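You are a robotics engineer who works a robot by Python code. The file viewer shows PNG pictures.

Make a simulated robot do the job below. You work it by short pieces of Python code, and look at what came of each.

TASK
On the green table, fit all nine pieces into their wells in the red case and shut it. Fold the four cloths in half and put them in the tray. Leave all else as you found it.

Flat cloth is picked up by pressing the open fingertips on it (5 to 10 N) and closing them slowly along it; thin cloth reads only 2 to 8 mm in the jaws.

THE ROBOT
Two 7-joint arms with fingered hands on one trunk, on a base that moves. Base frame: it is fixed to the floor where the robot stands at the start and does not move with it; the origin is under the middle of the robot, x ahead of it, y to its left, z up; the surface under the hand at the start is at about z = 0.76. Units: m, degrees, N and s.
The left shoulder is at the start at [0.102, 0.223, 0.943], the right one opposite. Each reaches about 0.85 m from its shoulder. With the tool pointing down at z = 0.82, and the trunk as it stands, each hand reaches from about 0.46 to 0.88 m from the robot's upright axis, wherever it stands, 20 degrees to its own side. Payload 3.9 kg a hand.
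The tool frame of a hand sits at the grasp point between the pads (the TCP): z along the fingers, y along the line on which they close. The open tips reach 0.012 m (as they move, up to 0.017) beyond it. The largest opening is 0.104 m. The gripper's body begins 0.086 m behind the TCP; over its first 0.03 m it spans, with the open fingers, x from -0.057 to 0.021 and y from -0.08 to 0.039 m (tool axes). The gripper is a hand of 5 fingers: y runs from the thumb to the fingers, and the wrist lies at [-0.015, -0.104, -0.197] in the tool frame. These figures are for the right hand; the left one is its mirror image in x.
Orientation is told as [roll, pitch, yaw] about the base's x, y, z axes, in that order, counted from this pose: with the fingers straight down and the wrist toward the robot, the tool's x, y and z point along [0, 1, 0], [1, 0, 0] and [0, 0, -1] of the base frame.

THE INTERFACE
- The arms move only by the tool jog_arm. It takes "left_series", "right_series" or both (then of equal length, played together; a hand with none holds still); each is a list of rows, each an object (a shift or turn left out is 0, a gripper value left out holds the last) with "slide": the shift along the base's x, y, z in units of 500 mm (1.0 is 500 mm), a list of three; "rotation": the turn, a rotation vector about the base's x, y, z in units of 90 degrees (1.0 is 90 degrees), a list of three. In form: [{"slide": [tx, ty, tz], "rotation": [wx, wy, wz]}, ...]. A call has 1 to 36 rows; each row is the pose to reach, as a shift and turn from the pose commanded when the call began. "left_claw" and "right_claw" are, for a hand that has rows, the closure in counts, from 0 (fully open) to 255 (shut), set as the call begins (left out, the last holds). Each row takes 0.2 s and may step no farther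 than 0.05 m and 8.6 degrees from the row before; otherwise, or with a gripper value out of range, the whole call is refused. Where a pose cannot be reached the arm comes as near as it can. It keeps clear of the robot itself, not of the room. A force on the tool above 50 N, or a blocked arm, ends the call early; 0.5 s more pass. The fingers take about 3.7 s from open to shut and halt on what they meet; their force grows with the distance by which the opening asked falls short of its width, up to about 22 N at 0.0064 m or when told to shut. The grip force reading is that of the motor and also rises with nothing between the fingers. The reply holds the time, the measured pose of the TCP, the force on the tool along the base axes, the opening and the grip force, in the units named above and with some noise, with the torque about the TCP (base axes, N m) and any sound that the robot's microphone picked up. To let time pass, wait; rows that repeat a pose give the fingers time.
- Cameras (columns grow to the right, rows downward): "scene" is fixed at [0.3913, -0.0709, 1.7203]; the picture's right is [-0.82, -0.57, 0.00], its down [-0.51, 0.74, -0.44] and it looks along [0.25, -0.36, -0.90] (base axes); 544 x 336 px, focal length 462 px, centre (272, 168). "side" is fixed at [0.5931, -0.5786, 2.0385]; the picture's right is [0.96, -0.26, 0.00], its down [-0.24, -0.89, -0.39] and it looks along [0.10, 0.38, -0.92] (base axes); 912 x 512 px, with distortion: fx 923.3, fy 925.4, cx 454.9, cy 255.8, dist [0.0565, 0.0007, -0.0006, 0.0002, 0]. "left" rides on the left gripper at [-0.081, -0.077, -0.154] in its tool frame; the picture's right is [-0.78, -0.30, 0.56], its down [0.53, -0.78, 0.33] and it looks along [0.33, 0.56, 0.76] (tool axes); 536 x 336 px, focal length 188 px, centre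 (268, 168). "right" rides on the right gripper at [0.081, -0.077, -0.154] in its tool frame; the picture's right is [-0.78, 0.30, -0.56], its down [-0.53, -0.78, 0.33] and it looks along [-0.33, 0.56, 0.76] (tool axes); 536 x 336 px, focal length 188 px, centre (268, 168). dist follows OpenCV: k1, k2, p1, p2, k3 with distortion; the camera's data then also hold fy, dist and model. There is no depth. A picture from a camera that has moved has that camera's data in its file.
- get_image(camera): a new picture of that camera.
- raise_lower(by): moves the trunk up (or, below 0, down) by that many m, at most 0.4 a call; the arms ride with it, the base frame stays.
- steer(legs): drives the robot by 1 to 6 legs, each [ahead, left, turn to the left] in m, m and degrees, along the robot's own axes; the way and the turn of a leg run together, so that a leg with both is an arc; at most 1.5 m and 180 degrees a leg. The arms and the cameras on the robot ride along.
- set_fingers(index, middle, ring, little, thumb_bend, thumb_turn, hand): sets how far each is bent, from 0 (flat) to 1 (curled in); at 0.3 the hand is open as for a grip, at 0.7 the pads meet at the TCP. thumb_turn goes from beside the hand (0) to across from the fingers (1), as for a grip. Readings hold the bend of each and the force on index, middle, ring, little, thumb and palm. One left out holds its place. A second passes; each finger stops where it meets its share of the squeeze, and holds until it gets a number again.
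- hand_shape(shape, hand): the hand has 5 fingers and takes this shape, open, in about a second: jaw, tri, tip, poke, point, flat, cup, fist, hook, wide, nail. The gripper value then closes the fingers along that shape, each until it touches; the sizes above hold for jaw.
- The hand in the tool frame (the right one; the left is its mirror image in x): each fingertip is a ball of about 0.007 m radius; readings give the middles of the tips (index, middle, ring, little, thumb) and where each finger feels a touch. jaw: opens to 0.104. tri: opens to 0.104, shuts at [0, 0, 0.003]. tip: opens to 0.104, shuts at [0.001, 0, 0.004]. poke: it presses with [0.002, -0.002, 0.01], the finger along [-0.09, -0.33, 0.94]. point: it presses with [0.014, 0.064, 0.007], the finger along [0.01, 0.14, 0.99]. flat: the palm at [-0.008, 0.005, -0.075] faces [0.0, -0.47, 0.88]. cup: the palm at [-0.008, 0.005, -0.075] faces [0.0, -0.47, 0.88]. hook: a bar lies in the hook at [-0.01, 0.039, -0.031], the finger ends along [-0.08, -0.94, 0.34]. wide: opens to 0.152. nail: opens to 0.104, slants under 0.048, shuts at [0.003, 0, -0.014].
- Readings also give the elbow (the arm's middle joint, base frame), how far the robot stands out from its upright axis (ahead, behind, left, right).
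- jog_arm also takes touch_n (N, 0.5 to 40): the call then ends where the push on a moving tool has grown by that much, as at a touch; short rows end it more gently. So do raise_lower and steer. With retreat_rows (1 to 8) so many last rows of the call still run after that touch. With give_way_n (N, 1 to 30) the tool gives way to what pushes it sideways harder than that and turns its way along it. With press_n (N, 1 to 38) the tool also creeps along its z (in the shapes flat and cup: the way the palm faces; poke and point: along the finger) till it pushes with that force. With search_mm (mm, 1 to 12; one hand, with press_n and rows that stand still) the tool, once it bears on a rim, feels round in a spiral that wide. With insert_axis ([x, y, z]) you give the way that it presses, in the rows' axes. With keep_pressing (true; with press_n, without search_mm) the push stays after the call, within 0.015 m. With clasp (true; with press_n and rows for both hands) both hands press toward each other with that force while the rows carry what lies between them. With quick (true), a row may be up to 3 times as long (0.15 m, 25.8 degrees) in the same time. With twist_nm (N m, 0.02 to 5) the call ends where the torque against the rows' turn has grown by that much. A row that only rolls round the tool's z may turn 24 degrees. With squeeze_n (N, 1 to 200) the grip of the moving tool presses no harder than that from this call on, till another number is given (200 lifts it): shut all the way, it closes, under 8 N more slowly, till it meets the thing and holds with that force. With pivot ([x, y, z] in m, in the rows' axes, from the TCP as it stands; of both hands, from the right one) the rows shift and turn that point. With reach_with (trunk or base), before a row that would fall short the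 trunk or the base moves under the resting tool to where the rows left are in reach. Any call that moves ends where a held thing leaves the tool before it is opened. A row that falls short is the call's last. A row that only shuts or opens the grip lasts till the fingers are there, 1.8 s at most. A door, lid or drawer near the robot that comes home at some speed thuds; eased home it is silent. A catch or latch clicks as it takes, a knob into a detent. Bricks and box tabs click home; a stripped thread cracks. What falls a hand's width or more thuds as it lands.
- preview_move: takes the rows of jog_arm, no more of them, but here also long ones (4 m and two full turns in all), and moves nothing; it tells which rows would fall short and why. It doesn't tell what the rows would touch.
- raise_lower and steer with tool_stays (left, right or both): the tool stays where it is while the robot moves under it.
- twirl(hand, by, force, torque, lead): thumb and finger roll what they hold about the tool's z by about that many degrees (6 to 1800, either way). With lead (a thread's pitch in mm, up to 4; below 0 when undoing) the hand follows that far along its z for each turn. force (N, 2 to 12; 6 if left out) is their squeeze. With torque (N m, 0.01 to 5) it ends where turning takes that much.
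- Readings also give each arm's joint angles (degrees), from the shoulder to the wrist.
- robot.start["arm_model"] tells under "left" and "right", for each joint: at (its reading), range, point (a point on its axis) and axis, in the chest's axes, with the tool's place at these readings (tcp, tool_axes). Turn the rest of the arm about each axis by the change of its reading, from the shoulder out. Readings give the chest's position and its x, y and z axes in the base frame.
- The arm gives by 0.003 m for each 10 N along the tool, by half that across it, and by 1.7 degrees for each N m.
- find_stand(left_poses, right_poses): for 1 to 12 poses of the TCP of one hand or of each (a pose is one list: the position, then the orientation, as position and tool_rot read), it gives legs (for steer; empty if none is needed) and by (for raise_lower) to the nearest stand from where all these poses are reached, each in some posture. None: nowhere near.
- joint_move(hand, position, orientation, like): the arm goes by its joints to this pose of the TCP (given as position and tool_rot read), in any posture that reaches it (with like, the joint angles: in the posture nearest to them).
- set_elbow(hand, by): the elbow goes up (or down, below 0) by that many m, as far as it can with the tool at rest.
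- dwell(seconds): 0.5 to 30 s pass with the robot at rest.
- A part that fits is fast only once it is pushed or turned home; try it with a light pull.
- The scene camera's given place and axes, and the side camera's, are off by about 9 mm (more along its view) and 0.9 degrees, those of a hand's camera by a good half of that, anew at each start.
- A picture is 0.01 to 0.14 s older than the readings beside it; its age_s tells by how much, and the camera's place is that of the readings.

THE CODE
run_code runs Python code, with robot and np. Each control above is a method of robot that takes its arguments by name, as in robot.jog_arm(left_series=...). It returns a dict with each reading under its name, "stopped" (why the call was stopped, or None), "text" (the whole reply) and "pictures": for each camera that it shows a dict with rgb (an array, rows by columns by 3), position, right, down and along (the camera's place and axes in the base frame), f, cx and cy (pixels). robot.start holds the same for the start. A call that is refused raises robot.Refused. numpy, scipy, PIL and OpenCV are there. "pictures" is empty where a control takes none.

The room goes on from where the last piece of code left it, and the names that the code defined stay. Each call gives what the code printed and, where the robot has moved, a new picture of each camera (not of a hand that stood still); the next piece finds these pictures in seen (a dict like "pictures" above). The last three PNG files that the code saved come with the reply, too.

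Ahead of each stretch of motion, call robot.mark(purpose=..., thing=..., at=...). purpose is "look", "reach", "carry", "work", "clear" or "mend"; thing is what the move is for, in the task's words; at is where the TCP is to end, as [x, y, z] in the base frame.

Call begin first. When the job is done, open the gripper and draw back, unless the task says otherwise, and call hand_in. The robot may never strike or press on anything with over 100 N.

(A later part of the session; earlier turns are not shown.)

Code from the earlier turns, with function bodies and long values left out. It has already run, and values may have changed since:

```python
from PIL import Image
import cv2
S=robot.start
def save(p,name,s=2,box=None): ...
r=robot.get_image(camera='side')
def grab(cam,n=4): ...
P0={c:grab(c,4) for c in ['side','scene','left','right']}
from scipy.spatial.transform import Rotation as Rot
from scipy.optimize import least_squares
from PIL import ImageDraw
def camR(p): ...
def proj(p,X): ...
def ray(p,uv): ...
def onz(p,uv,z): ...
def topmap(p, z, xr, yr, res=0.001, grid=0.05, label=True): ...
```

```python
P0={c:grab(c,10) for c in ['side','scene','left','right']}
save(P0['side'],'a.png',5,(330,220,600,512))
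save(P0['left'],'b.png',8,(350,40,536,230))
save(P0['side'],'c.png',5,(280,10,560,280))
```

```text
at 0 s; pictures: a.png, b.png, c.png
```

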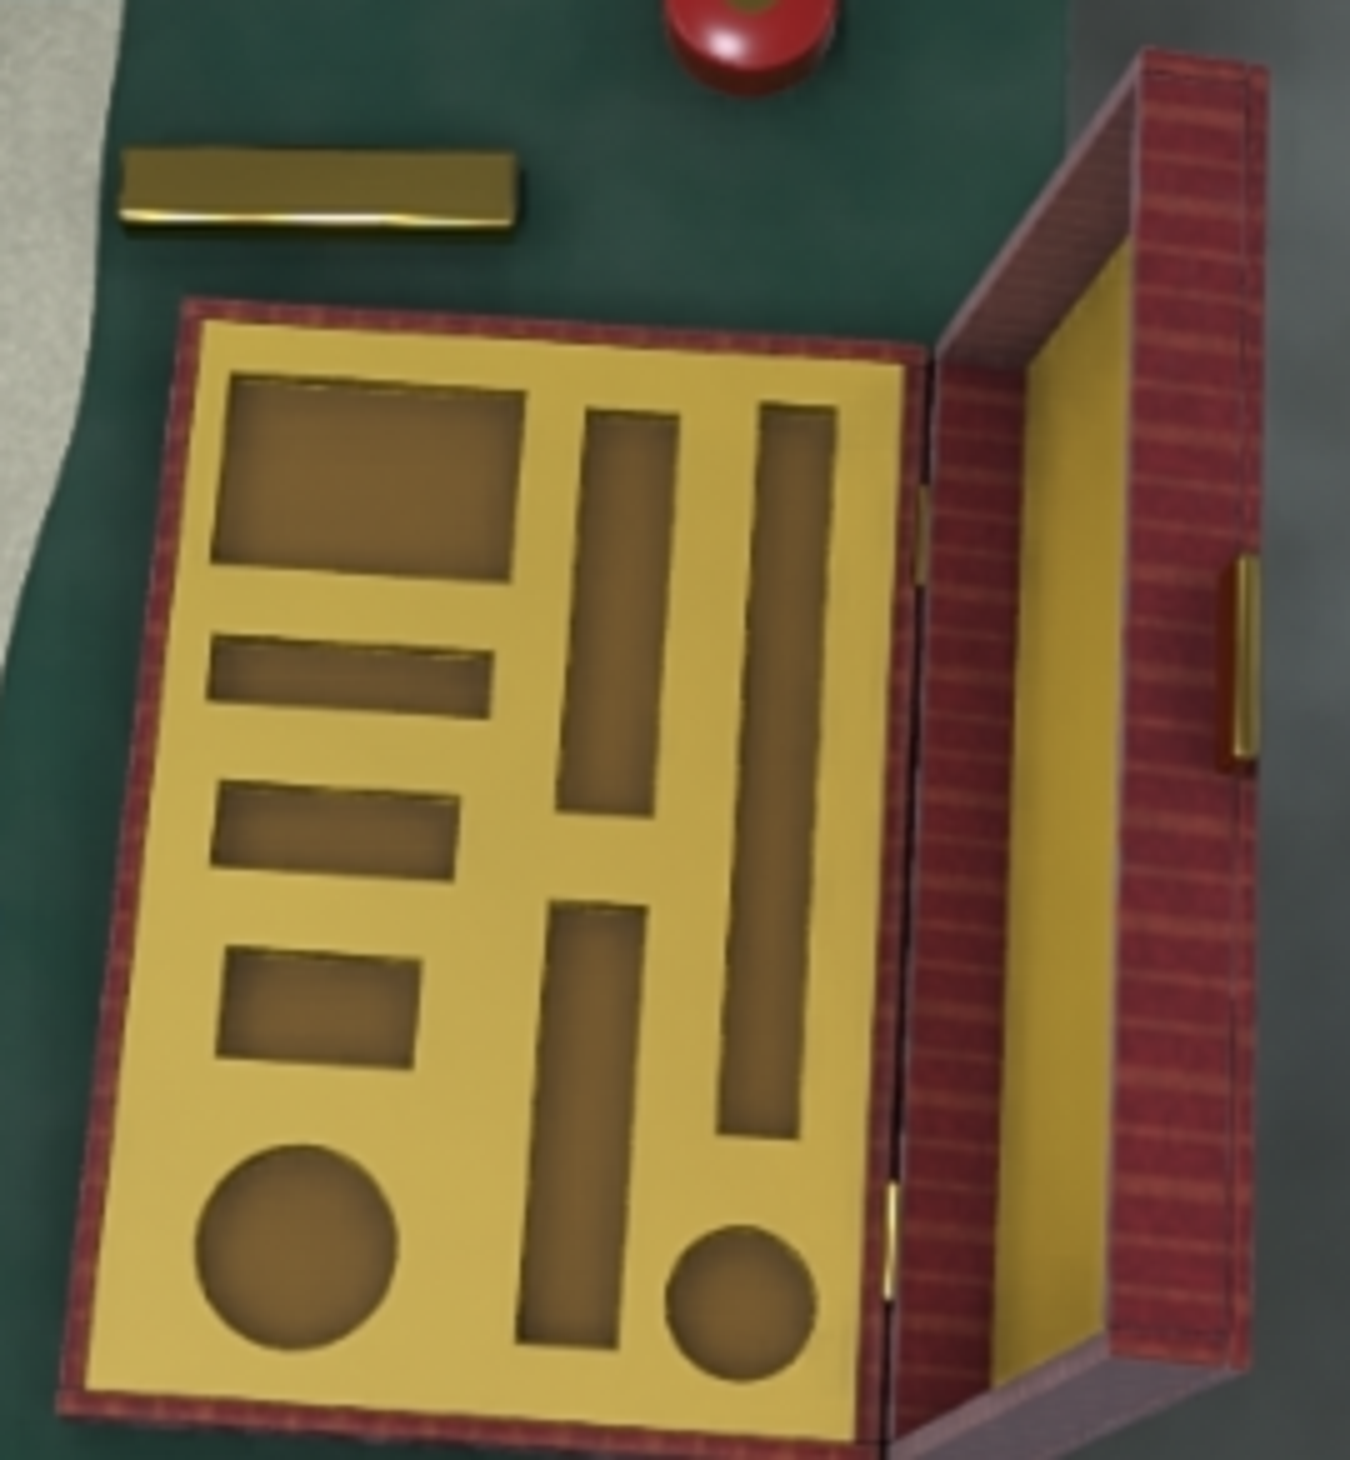

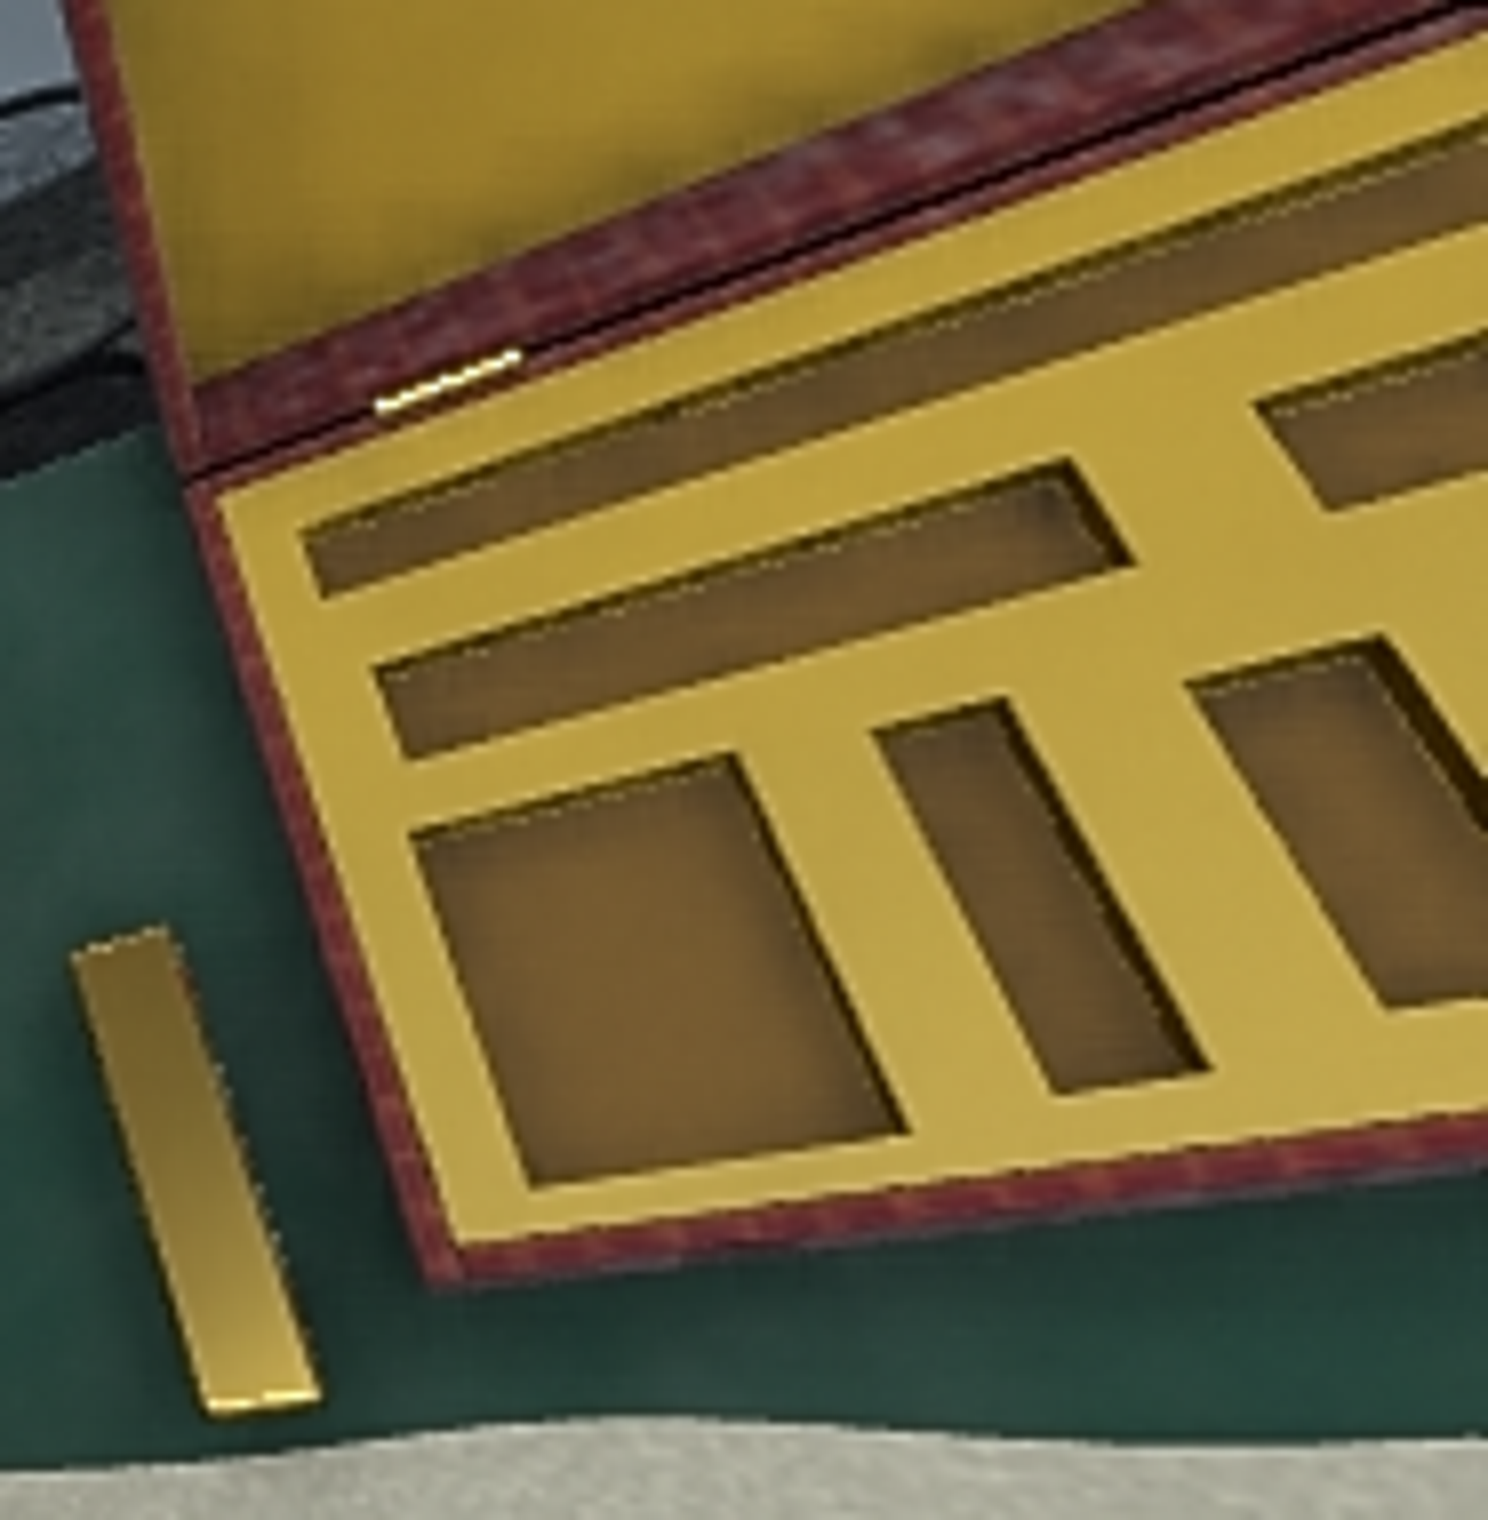

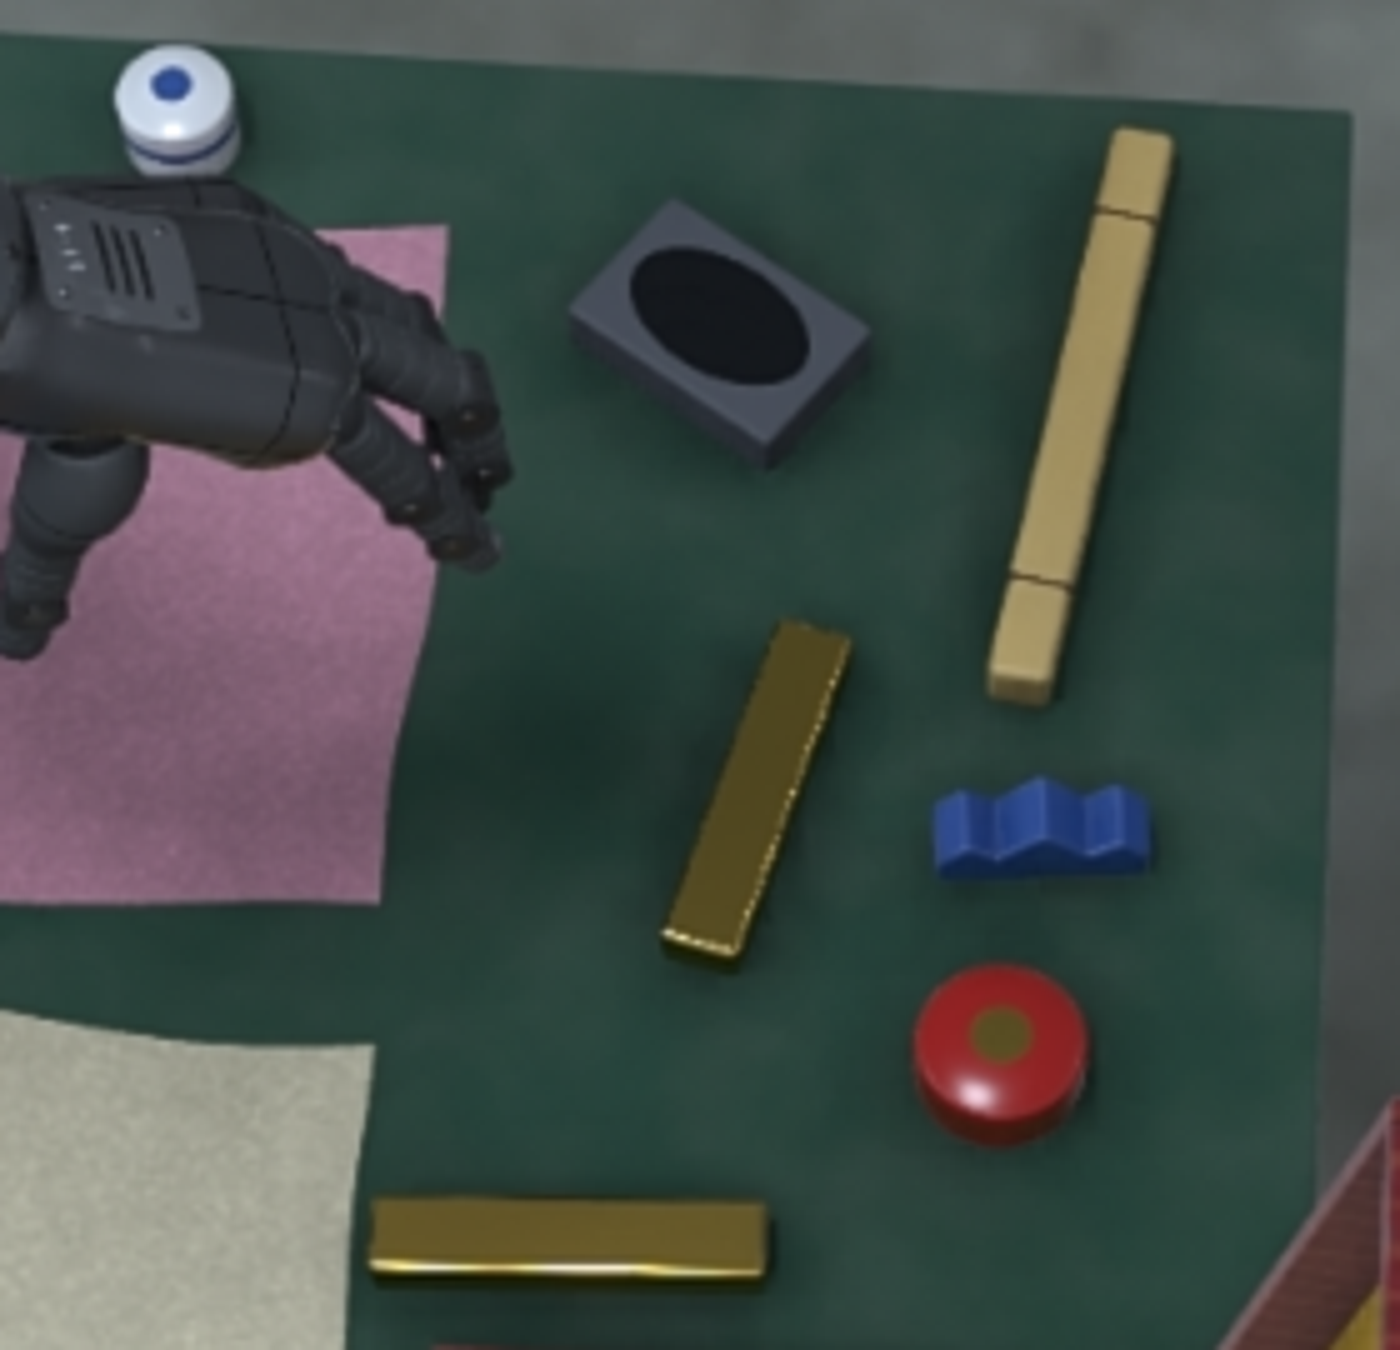

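```python
from scipy.ndimage import map_coordinates
CORR={c:np.zeros(6) for c in ['side','scene','left','right']}
for c in P0: P0[c]['cam']=c
_grab=grab
def grab(cam,n=4):
    p=_grab(cam,n); p['cam']=cam; return p
def cc(p,corr=None,extra=None):
    k=np.array(CORR[p['cam']] if corr is None else corr,float)
    if extra is not None: k=k+extra
    R=camR(p); q=dict(p)
    q['position']=p['position']+k[:3]@R
    R2=Rot.from_rotvec(k[3:]).as_matrix().T@R
    q['right'],q['down'],q['along']=R2
    return q
def Rz(a): return Rot.from_euler('z',a,degrees=True).as_matrix()
def a2(p): return np.array(p)/5+[330,220]
zf=0.775
rect_px=dict(foam=[(203,320),(903,366),(855,1442),(84,1388)],
 stone=[(232,372),(527,392),(510,582),(211,562)],ink=[(211,633),(495,651),(490,719),(206,701)],
 rest=[(219,779),(461,796),(453,882),(210,865)],seal=[(227,945),(423,959),(413,1069),(216,1056)],
 pw1=[(587,408),(680,413),(654,817),(555,810)],pw2=[(549,900),(649,906),(618,1349),(515,1342)],
 brush=[(760,402),(837,406),(799,1139),(717,1134)])
F=onz(P0['side'],a2(rect_px['foam']),zf); c0=F.mean(0)
d=(F[0]-F[3])+(F[1]-F[2]); yaw0=np.degrees(np.arctan2(d[1],d[0]))-90
print(c0,yaw0)
G={}
for k,v in rect_px.items():
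    L=(onz(P0['side'],a2(v),zf)-c0)@Rz(yaw0)
    G[k]=np.array([L[:,0].mean(),L[:,1].mean(),(L[1,0]+L[2,0]-L[0,0]-L[3,0])/2,(L[0,1]+L[1,1]-L[2,1]-L[3,1])/2])
for k,(u,v,r) in dict(paste=(297,1247,102),drop=(741,1303,77)).items():
    L=(onz(P0['side'],a2([(u,v),(u+r,v)]),zf)-c0)@Rz(yaw0)
    G[k]=np.array([L[0,0],L[0,1],2*np.linalg.norm(L[1]-L[0])])
for k in G: print(k,np.round(G[k],4))
# samples on the outlines: (name, a, b, nx, ny)  point=centre+ (a*sx, b*sy)/2
def case_samples(step=0.006):
    out=[]
    for k,g in G.items():
        sg=-1 if k=='foam' else 1   # normal points to the yellow
        if len(g)==4:
            for ax in (0,1):
                Ln=g[3-ax]; n=max(2,int((Ln-0.008)/step/(2 if k=='foam' else 1)))
                for t in np.linspace(-1+0.010/Ln,1-0.010/Ln,n):
                    for s in (-1,1):
                        out.append((k,s,t,s*sg,0) if ax==0 else (k,t,s,0,s*sg))
        else:
            for t in np.linspace(0,2*np.pi,int(np.pi*g[2]/step),endpoint=False): out.append((k,np.cos(t),np.sin(t),np.cos(t),np.sin(t)))
    return out
SM=case_samples(); KEYS=list(G)
SMk=np.array([KEYS.index(s[0]) for s in SM]); SMab=np.array([s[1:3] for s in SM]); SMn=np.array([s[3:5] for s in SM])
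def case_pts(G,pose):
    T=np.array([[g[0],g[1],g[2],g[-1]] for g in (G[k] for k in KEYS)])[SMk]
    L=np.c_[T[:,:2]+SMab*T[:,2:]/2,np.zeros(len(T))]
    R=Rz(pose[3]); return L@R.T+pose[:3], np.c_[SMn,np.zeros(len(T))]@R.T
def img_normals(q,X,N,T=None):
    if T is None: T=np.cross(N,[0,0,1.])
    u=proj(q,X); t=proj(q,X+1e-4*T)-u; n=np.c_[-t[:,1],t[:,0]]; n/=np.linalg.norm(n,axis=1)[:,None]+1e-12
    s=np.sign(((proj(q,X+1e-4*N)-u)*n).sum(1)); return u,n*s[:,None]
def samp(im,uv):
    return np.stack([map_coordinates(im[...,i].astype(float),[uv[...,1]-0.5,uv[...,0]-0.5],order=1,mode='nearest') for i in range(3)],-1)
def measure_case(p,q,pose,w=3.0):
    X,N=case_pts(G,pose); u,n=img_normals(q,X,N)
    front=((X-q['position'])@q['along'])>0.03
    ts=np.arange(-w-2,w+2.01,0.25)
    pr=samp(p['rgb'],u[:,None]+ts[None,:,None]*n[:,None]); g=pr[...,1]
    H,W=p['rgb'].shape[:2]; idx=[];pts=[];ns=[]
    for i in range(len(X)):
        if not front[i] or not(4<u[i,0]<W-4 and 4<u[i,1]<H-4): continue
        dg=g[i,4:]-g[i,:-4]; j=6+np.argmax(dg[6:-6])+2
        if j<=8 or j>=len(ts)-9: continue
        hi=pr[i,j+7]; lo=pr[i,j-6]
        if not(hi[0]>95 and hi[1]>0.72*hi[0] and hi[2]<0.62*hi[1] and hi[1]-lo[1]>30): continue
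        if not(lo[0]>lo[1]*1.03 and lo[0]>lo[2]*1.3): continue
        ww=np.clip(dg[j-2-4:j-2+5]-0.3*dg[j-2],0,None); t=(ww*ts[j-4:j+5]).sum()/ww.sum()
        idx.append(i);pts.append(u[i]+t*n[i]);ns.append(n[i])
    return np.array(idx,int),np.array(pts).reshape(-1,2),np.array(ns).reshape(-1,2)
def overlay(p,q,pts,name,s=3,box=None,lines=None,px=None):
    H,W=p['rgb'].shape[:2]
    if box is None: box=(0,0,W,H)
    box=[int(round(b)) for b in box]
    im=Image.fromarray(p['rgb']).crop(box); im=im.resize((int(im.width*s),int(im.height*s)),Image.BICUBIC); d=ImageDraw.Draw(im)
    if pts is not None and len(pts):
        for u in (proj(q,np.array(pts))-box[:2])*s: d.ellipse([u[0]-1.5,u[1]-1.5,u[0]+1.5,u[1]+1.5],fill=(255,0,255))
    if px is not None:
        for u in (np.array(px)-box[:2])*s: d.ellipse([u[0]-1.5,u[1]-1.5,u[0]+1.5,u[1]+1.5],fill=(0,255,255))
    for L in (lines or []):
        u=(proj(q,np.array(L))-box[:2])*s; d.line([tuple(a) for a in u],fill=(255,0,255),width=1)
    if name: im.save(name)
    return im
CASE=np.r_[c0,yaw0]
# coarse start for each camera from foam corners
man=dict(scene=([0,1,2,3],np.array([(578,972),(418,722),(772,493),(944,704)])/3),
 right=([0,1,2,3],np.array([(495,305),(660,243),(835,455),(727,567)])/3),
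 left=([0,1],np.array([(458,1245),(218,497)])/8+[350,40]))
def foam_c(pose):
    g=G['foam']; L=np.array([[-1,1,0],[1,1,0],[1,-1,0],[-1,-1,0]])*[g[2]/2,g[3]/2,0]+[g[0],g[1],0]
    return L@Rz(pose[3]).T+pose[:3]
for c,(ii,px) in man.items():
    f=lambda k: np.r_[(proj(cc(P0[c],k),foam_c(CASE)[ii])-px).ravel(),k[:3]/0.03,k[3:]/0.03]
    CORR[c]=least_squares(f,np.zeros(6)).x
MS={}
for c in P0:
    for it in range(4):
        idx,pts,ns=measure_case(P0[c],cc(P0[c]),CASE,3)
        X,_=case_pts(G,CASE)
        f=lambda k: np.r_[((proj(cc(P0[c],k),X[idx])-pts)*ns).sum(1)/0.3,k[:3]/0.03,k[3:]/0.03]
        r=least_squares(f,CORR[c],loss='soft_l1',x_scale=0.01); CORR[c]=r.x
    MS[c]=(idx,pts,ns); print(c,len(idx),len(SM),np.std(r.fun[:-6])*0.3,np.round(r.x,4))
for c in ['scene','left','right']: overlay(P0[c],cc(P0[c]),case_pts(G,CASE)[0],'o_%s.png'%c,3,px=MS[c][1])
```

```text
[ 0.65108543 -0.24711517  0.775     ] -19.07442088108904
foam [0.     0.     0.2058 0.3055]
stone [-0.0497  0.1081  0.0863  0.0582]
ink [-0.0499  0.048   0.081   0.0201]
rest [-0.05    0.003   0.0683  0.0247]
seal [-0.0498 -0.0468  0.0544  0.0307]
pw1 [0.025  0.0731 0.0275 0.1205]
pw2 [ 0.0249 -0.073   0.0278  0.1205]
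brush [0.0729 0.0321 0.0224 0.2128]
paste [-0.0498 -0.1121  0.0551]
drop [ 0.0707 -0.119   0.0414]
side 398 399 0.18460975430079177 [ 0.0055 -0.01    0.0003 -0.0075 -0.0041  0.0005]
scene 399 399 0.13072774173728108 [-0.0251  0.002   0.0015 -0.0007  0.0071  0.0019]
left 243 399 0.16645906904871519 [-0.0115  0.0028  0.013  -0.011  -0.0029 -0.0133]
right 393 399 0.14867890802292288 [-0.0176 -0.01    0.0059  0.0085 -0.0014  0.0068]
at 0 s; pictures: o_scene.png, o_left.png, o_right.png
```

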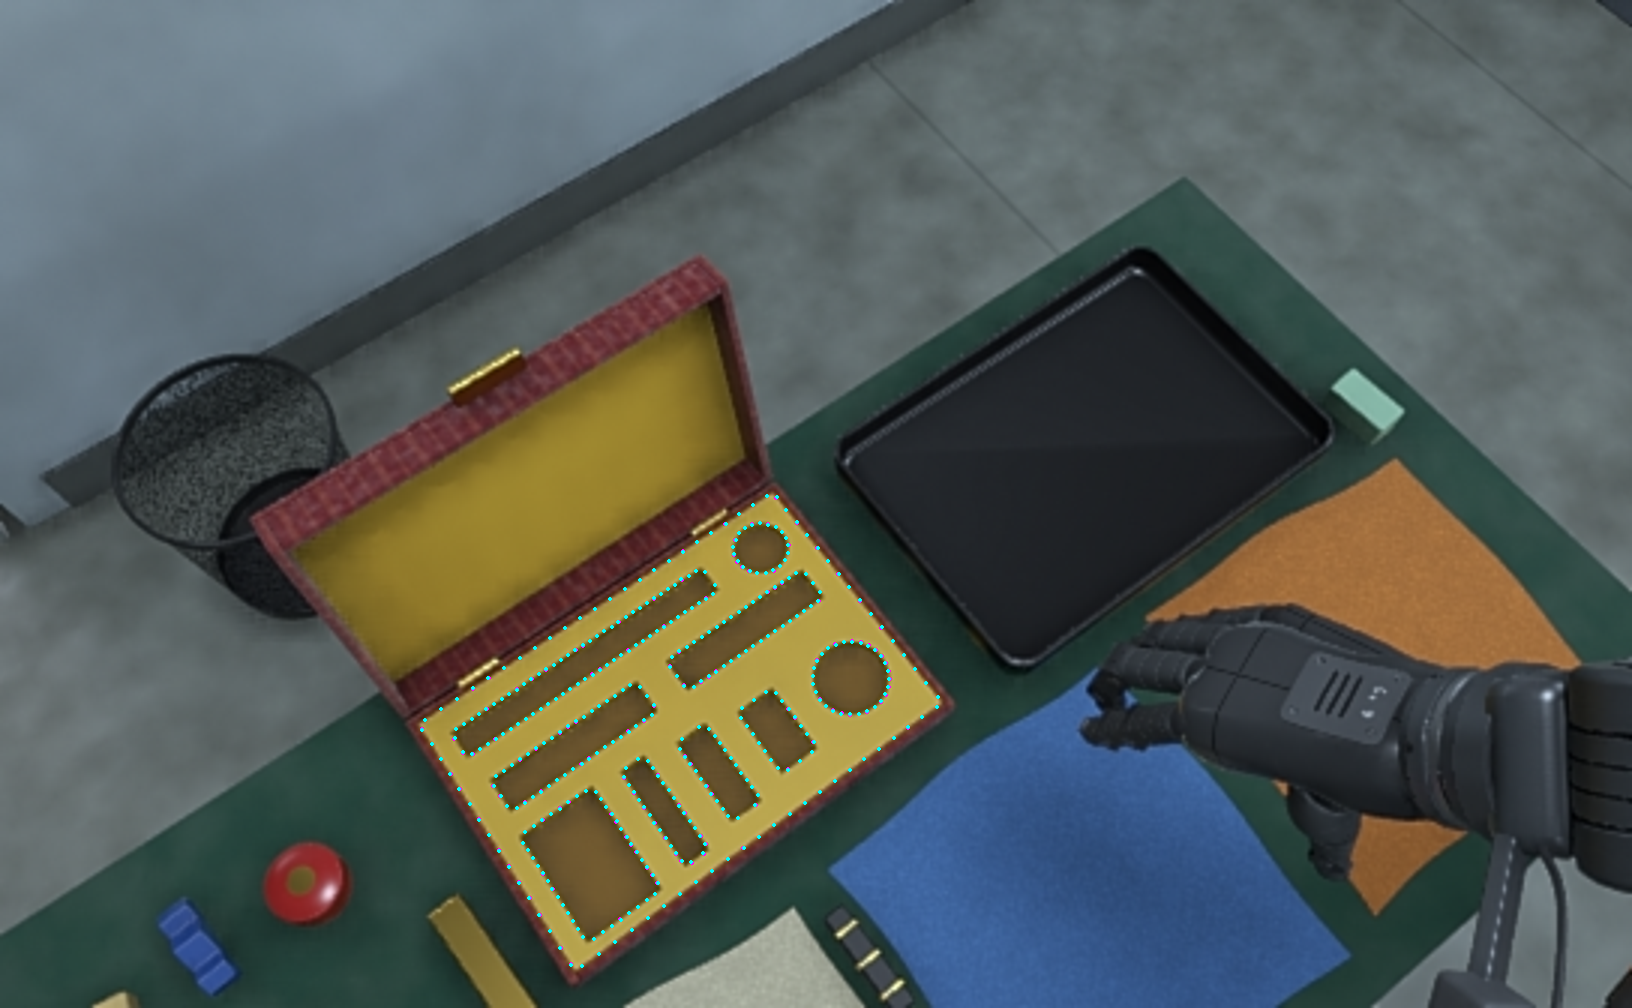

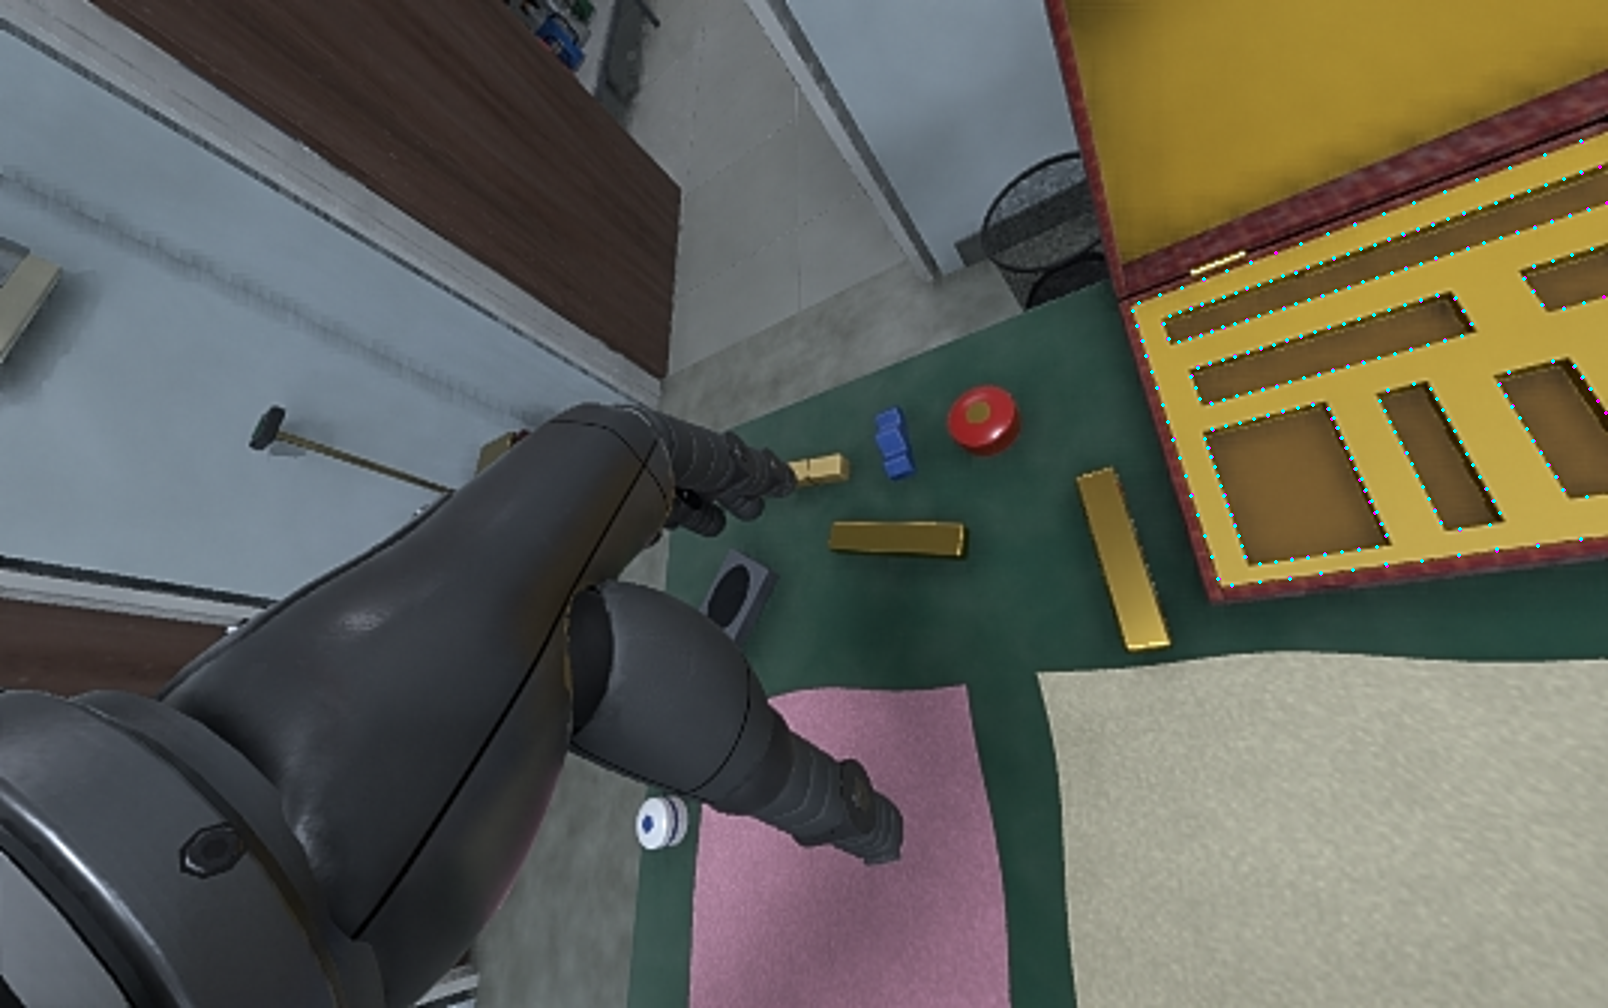

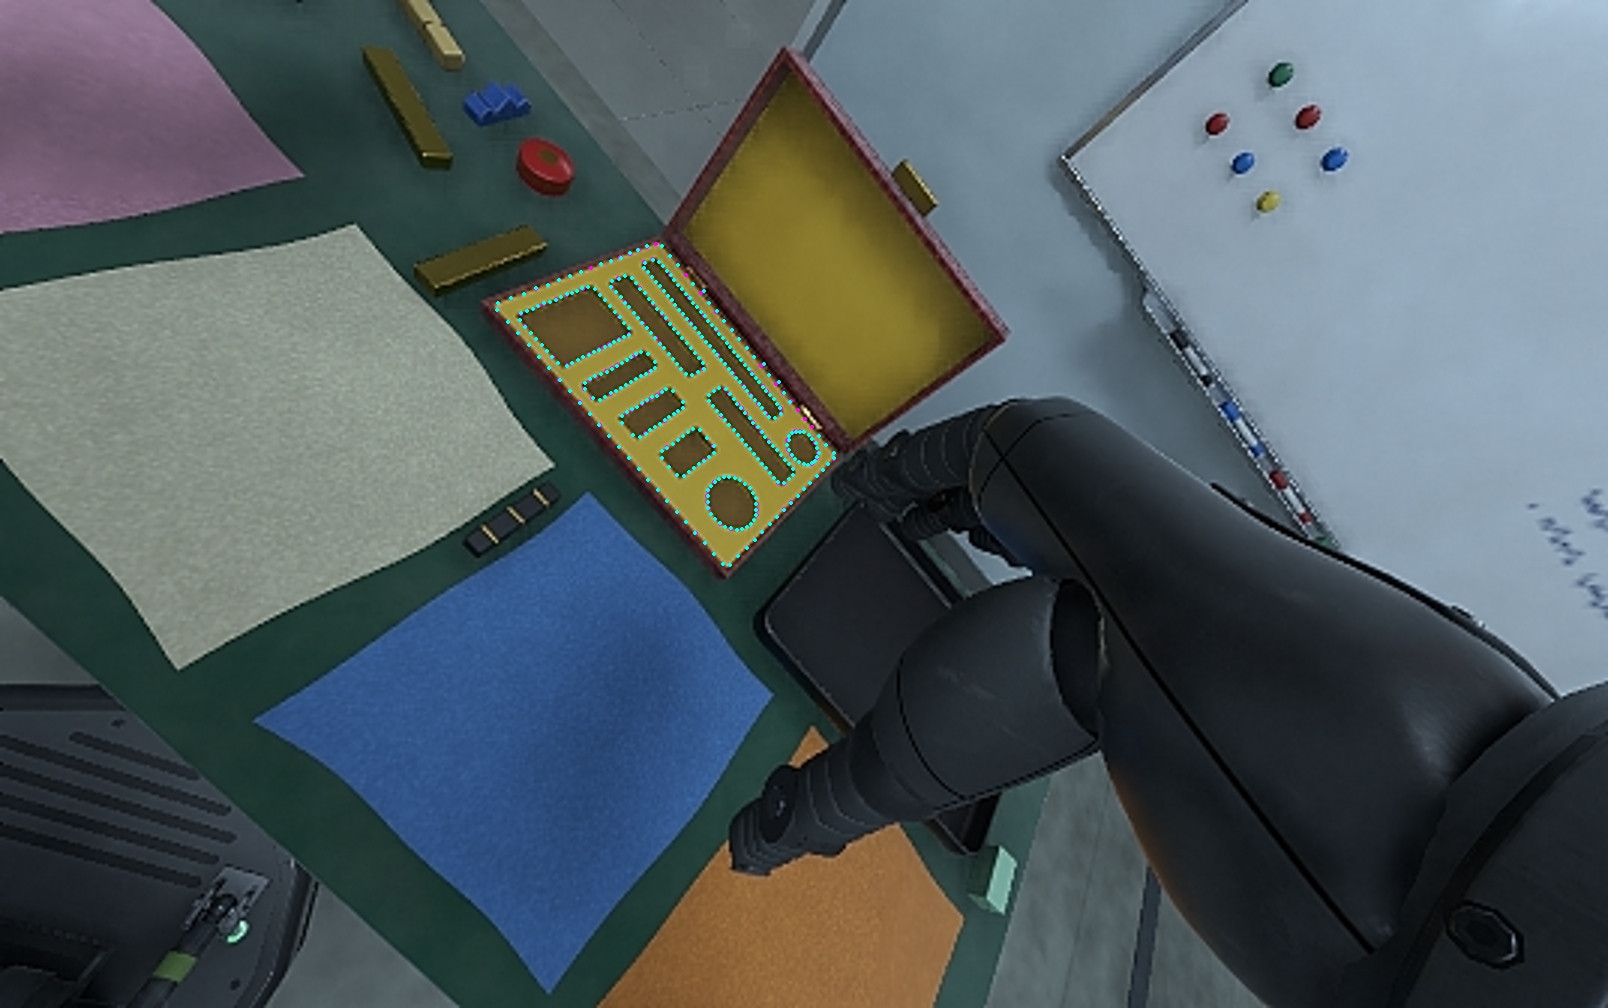

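```python
def c2(p): return np.array(p)/5+[280,10]
VIEWS=[]
def addview(p,pts=None,case=0,meas=None):
    v=dict(p=p,case=case,pts=pts or {},ms=meas,ex=np.zeros(6)); VIEWS.append(v); return v
t3=lambda *a: np.array(a)/3; t2=lambda *a: np.array(a)/2
addview(P0['side'],dict(bFL=c2((375,1044)),bFR=t2(654,754),bNR=t2(306,711),uFL=t2(657,802),pFR=c2((380,904)),paste=c2((1001,1034)),drop=c2((172,84)),lidL=a2((1143,47)),lidR=a2((1107,1355))),meas=MS['side'])
addview(P0['scene'],dict(bFR=t3(794,907),uFL=t3(829,870),uNR=t3(1352,957),oFR=t3(1397,458),paste=t3(301,879),lidL=t3(250,517),lidR=t3(727,288)),meas=MS['scene'])
addview(P0['left'],dict(bFL=t3(1038,673),pFR=t3(966,685),paste=t3(978,411),drop=t3(648,824)),meas=MS['left'])
addview(P0['right'],dict(bFL=t3(357,224),bFR=t3(555,466),bNR=t3(178,669),uFL=t3(587,491),uNR=t3(549,994),pFR=t3(305,176),oFR=t3(964,918),paste=t3(548,158),lidL=t3(785,47),lidR=t3(1005,340)),meas=MS['right'])
def tri(obs):
    A=np.zeros((3,3));b=np.zeros(3)
    for q,u in obs:
        d=ray(q,u); d/=np.linalg.norm(d); M=np.eye(3)-np.outer(d,d); A+=M;b+=M@q['position']
    return np.linalg.solve(A,b)
PT={}
CASES=[CASE.copy()]
CAMS=['side','scene','left','right']; BIAS={c:0. for c in CAMS}
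ZT=0.76; EXTRA=[]
CLOTHPT={'bFL','bFR','bNR','uFL','uNR','pFR','oFR'}
def bundle(verbose=True):
    global ZT
    names=sorted({n for v in VIEWS for n in v['pts']})
    for n in names:
        if n not in PT: PT[n]=tri([(cc(v['p']),v['pts'][n]) for v in VIEWS if n in v['pts']])
    hv=[v for v in VIEWS if v['p']['cam'] in('left','right')]
    x0=np.r_[np.concatenate([CORR[c] for c in CAMS]),[BIAS[c]*1e-3 for c in CAMS],ZT,np.concatenate([np.r_[c[:3],np.radians(c[3])] for c in CASES]),np.concatenate([G[k] for k in KEYS]),np.concatenate([PT[n] for n in names]),np.concatenate([v['ex'] for v in hv])]
    def unpack(x):
        i=0;C={}
        for c in CAMS: C[c]=x[i:i+6];i+=6
        B=dict(zip(CAMS,x[i:i+4]*1e3));i+=4; zt=x[i];i+=1
        cs=[]
        for _ in CASES: cs.append(np.r_[x[i:i+3],np.degrees(x[i+3])]);i+=4
        g={}
        for k in KEYS: g[k]=x[i:i+len(G[k])];i+=len(G[k])
        pt={}
        for n in names: pt[n]=x[i:i+3];i+=3
        ex=x[i:].reshape(-1,6)
        return C,B,zt,cs,g,pt,ex
    def f(x,detail=False):
        C,B,zt,cs,g,pt,ex=unpack(x); R=[];j=0;D=[]
        XX=[case_pts(g,c)[0] for c in cs]
        for v in VIEWS:
            c=v['p']['cam']; e=None
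            if c in('left','right'): e=ex[j];j+=1; R+= [e[:3]/0.0005,e[3:]/0.001]
            q=cc(v['p'],C[c],e); d={}
            if v['ms'] is not None and len(v['ms'][0]):
                idx,pts,ns=v['ms']; r=((proj(q,XX[v['case']][idx])-pts)*ns).sum(1)+B[c]; 
                d['edge']=round(float(np.median(abs(r))*1.48),2)
                r=r/0.35; R.append(r/(1+r*r/2)**0.25)
            for n,u in v['pts'].items():
                r=proj(q,pt[n])-u; R.append(r/0.5); d[n]=np.round(r,1).tolist()
            D.append((c,d,None if e is None else np.round(e*1e3,1)))
        for c in CAMS:
            s=(0.006,0.010) if c in('side','scene') else (0.003,0.0055)
            R+=[C[c][:3]/s[0],C[c][3:]/s[1]]
        R.append(g['foam'][:2]/1e-5); R.append([(zt-0.76)/0.005]); R.append([(c[2]-cs[0][2])/1e-4 for c in cs])
        R.append([(pt[n][2]-zt-0.002)/0.001 for n in names if n in CLOTHPT])
        for fn in EXTRA: R.append(fn(C,zt,cs,pt))
        return D if detail else np.concatenate(R)
    r=least_squares(f,x0,x_scale=1e-3,max_nfev=30)
    C,B,ZT,cs,g,pt,ex=unpack(r.x); CORR.update(C);BIAS.update(B);CASES[:]=cs;G.update(g);PT.update(pt)
    for v,e in zip(hv,ex): v['ex']=e
    sd=np.sqrt(np.diag(np.linalg.pinv(r.jac.T@r.jac)))
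    if verbose:
        for d in f(r.x,True)[-verbose if verbose is not True else 0:]: print(d)
    for i,c in enumerate(CAMS): print(c,np.round(CORR[c]*1e3,1),np.round(sd[6*i:6*i+6]*1e3,1),round(BIAS[c],2))
    print('ZT',round(ZT,4),round(sd[28],4),'case',np.round(CASES[-1],4),np.round(sd[25+4*len(CASES):29+4*len(CASES)],4))
np.set_printoptions(suppress=True,linewidth=160)
bundle()
for k in G: print(k,np.round(G[k],4))
for k in PT: print(k,np.round(PT[k],4))
```

```text
('side', {'edge': 0.13, 'bFL': [0.1, 0.4], 'bFR': [-0.0, 0.2], 'bNR': [0.8, 0.3], 'uFL': [-0.1, -0.2], 'pFR': [-0.1, -0.1], 'paste': [0.0, 0.1], 'drop': [0.2, 0.1], 'lidL': [3.3, -0.6], 'lidR': [-0.9, 0.2]}, None)
('scene', {'edge': 0.12, 'bFR': [0.0, 0.2], 'uFL': [0.0, -0.0], 'uNR': [0.9, -0.2], 'oFR': [-0.0, 0.2], 'paste': [-0.2, 0.2], 'lidL': [4.4, 5.1], 'lidR': [-1.2, -2.0]}, None)
('left', {'edge': 0.13, 'bFL': [-0.3, 0.0], 'pFR': [-0.0, 0.1], 'paste': [0.3, 0.4], 'drop': [-0.2, 0.3]}, array([ 0.1, -0. , -0.1, -0.1, -0.1, -0.3]))
('right', {'edge': 0.09, 'bFL': [-0.3, -0.0], 'bFR': [0.1, -0.4], 'bNR': [-0.6, 0.4], 'uFL': [0.3, -0.0], 'uNR': [-0.4, -0.7], 'pFR': [0.3, 0.0], 'oFR': [0.2, -0.0], 'paste': [0.5, -0.3], 'lidL': [3.0, -3.0], 'lidR': [-1.6, 0.5]}, array([-0.1,  0. ,  0. ,  0.2,  0.1,  0.4]))
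side [ 12.9  -2.9  -7.1 -14.  -11.8  11. ] [3.7 3.2 4.5 2.1 2.6 3.2] 0.07
scene [-3.8  9.3  3.3 17.1  3.8 11.2] [2.7 3.  2.8 2.6 2.5 3.1] -0.02
left [  2.1  -1.4  -2.8  -2.3  -3.9 -10.5] [2.1 2.1 2.1 2.7 2.4 2.9] 0.05
right [-4.7  1.7  1.8  5.6  2.1 12.1] [2.  2.1 1.9 2.5 2.2 2.7] -0.02
ZT 0.768 0.0031 case [  0.6418  -0.2646   0.7848 -19.4985] [0.0023 0.0022 0.003  0.0033]
foam [-0.      0.      0.2049  0.3034]
stone [-0.0497  0.1072  0.0863  0.0584]
ink [-0.0497  0.0478  0.0802  0.0198]
rest [-0.0497  0.0032  0.0684  0.0249]
seal [-0.0497 -0.0464  0.0545  0.0308]
pw1 [0.0247 0.0722 0.0277 0.1196]
pw2 [ 0.0248 -0.0724  0.0277  0.1201]
brush [0.0724 0.0316 0.0226 0.2109]
paste [-0.0497 -0.111   0.0544]
drop [ 0.0706 -0.1181  0.0406]
bFL [0.5979 0.0272 0.7703]
bFR [ 0.5033 -0.2012  0.77  ]
bNR [ 0.2726 -0.1028  0.7708]
drop [0.6137 0.3705 0.7907]
lidL [ 0.8405 -0.1692  1.0089]
lidR [ 0.7324 -0.4623  0.995 ]
oFR [ 0.3081 -0.7439  0.7699]
pFR [0.61   0.074  0.7699]
paste [ 0.7786 -0.0315  0.7935]
uFL [ 0.4978 -0.2348  0.7697]
uNR [ 0.1814 -0.3808  0.77  ]
at 0 s; pictures: none, as the robot has not moved
```

```python
save(P0['scene'],'a.png',7,(70,70,280,260))
save(P0['right'],'b.png',8,(205,5,350,165))
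im=Image.new('RGB',(1500,1000))
def crop(p,box,s): 
    i=Image.fromarray(p['rgb']).crop(box); return i.resize((i.width*s,i.height*s),Image.BICUBIC)
im.paste(crop(P0['scene'],(430,110,480,160),10),(0,0))
im.paste(crop(P0['right'],(305,270,355,320),10),(500,0))
im.paste(crop(P0['right'],(145,150,195,200),10),(1000,0))
im.paste(crop(P0['left'],(195,250,245,300),10),(0,500))
im.paste(crop(P0['left'],(275,120,325,170),10),(500,500))
im.paste(crop(P0['right'],(145,15,195,65),10),(1000,500))
im.save('c.png')
```

```text
at 0 s; pictures: a.png, b.png, c.png
```

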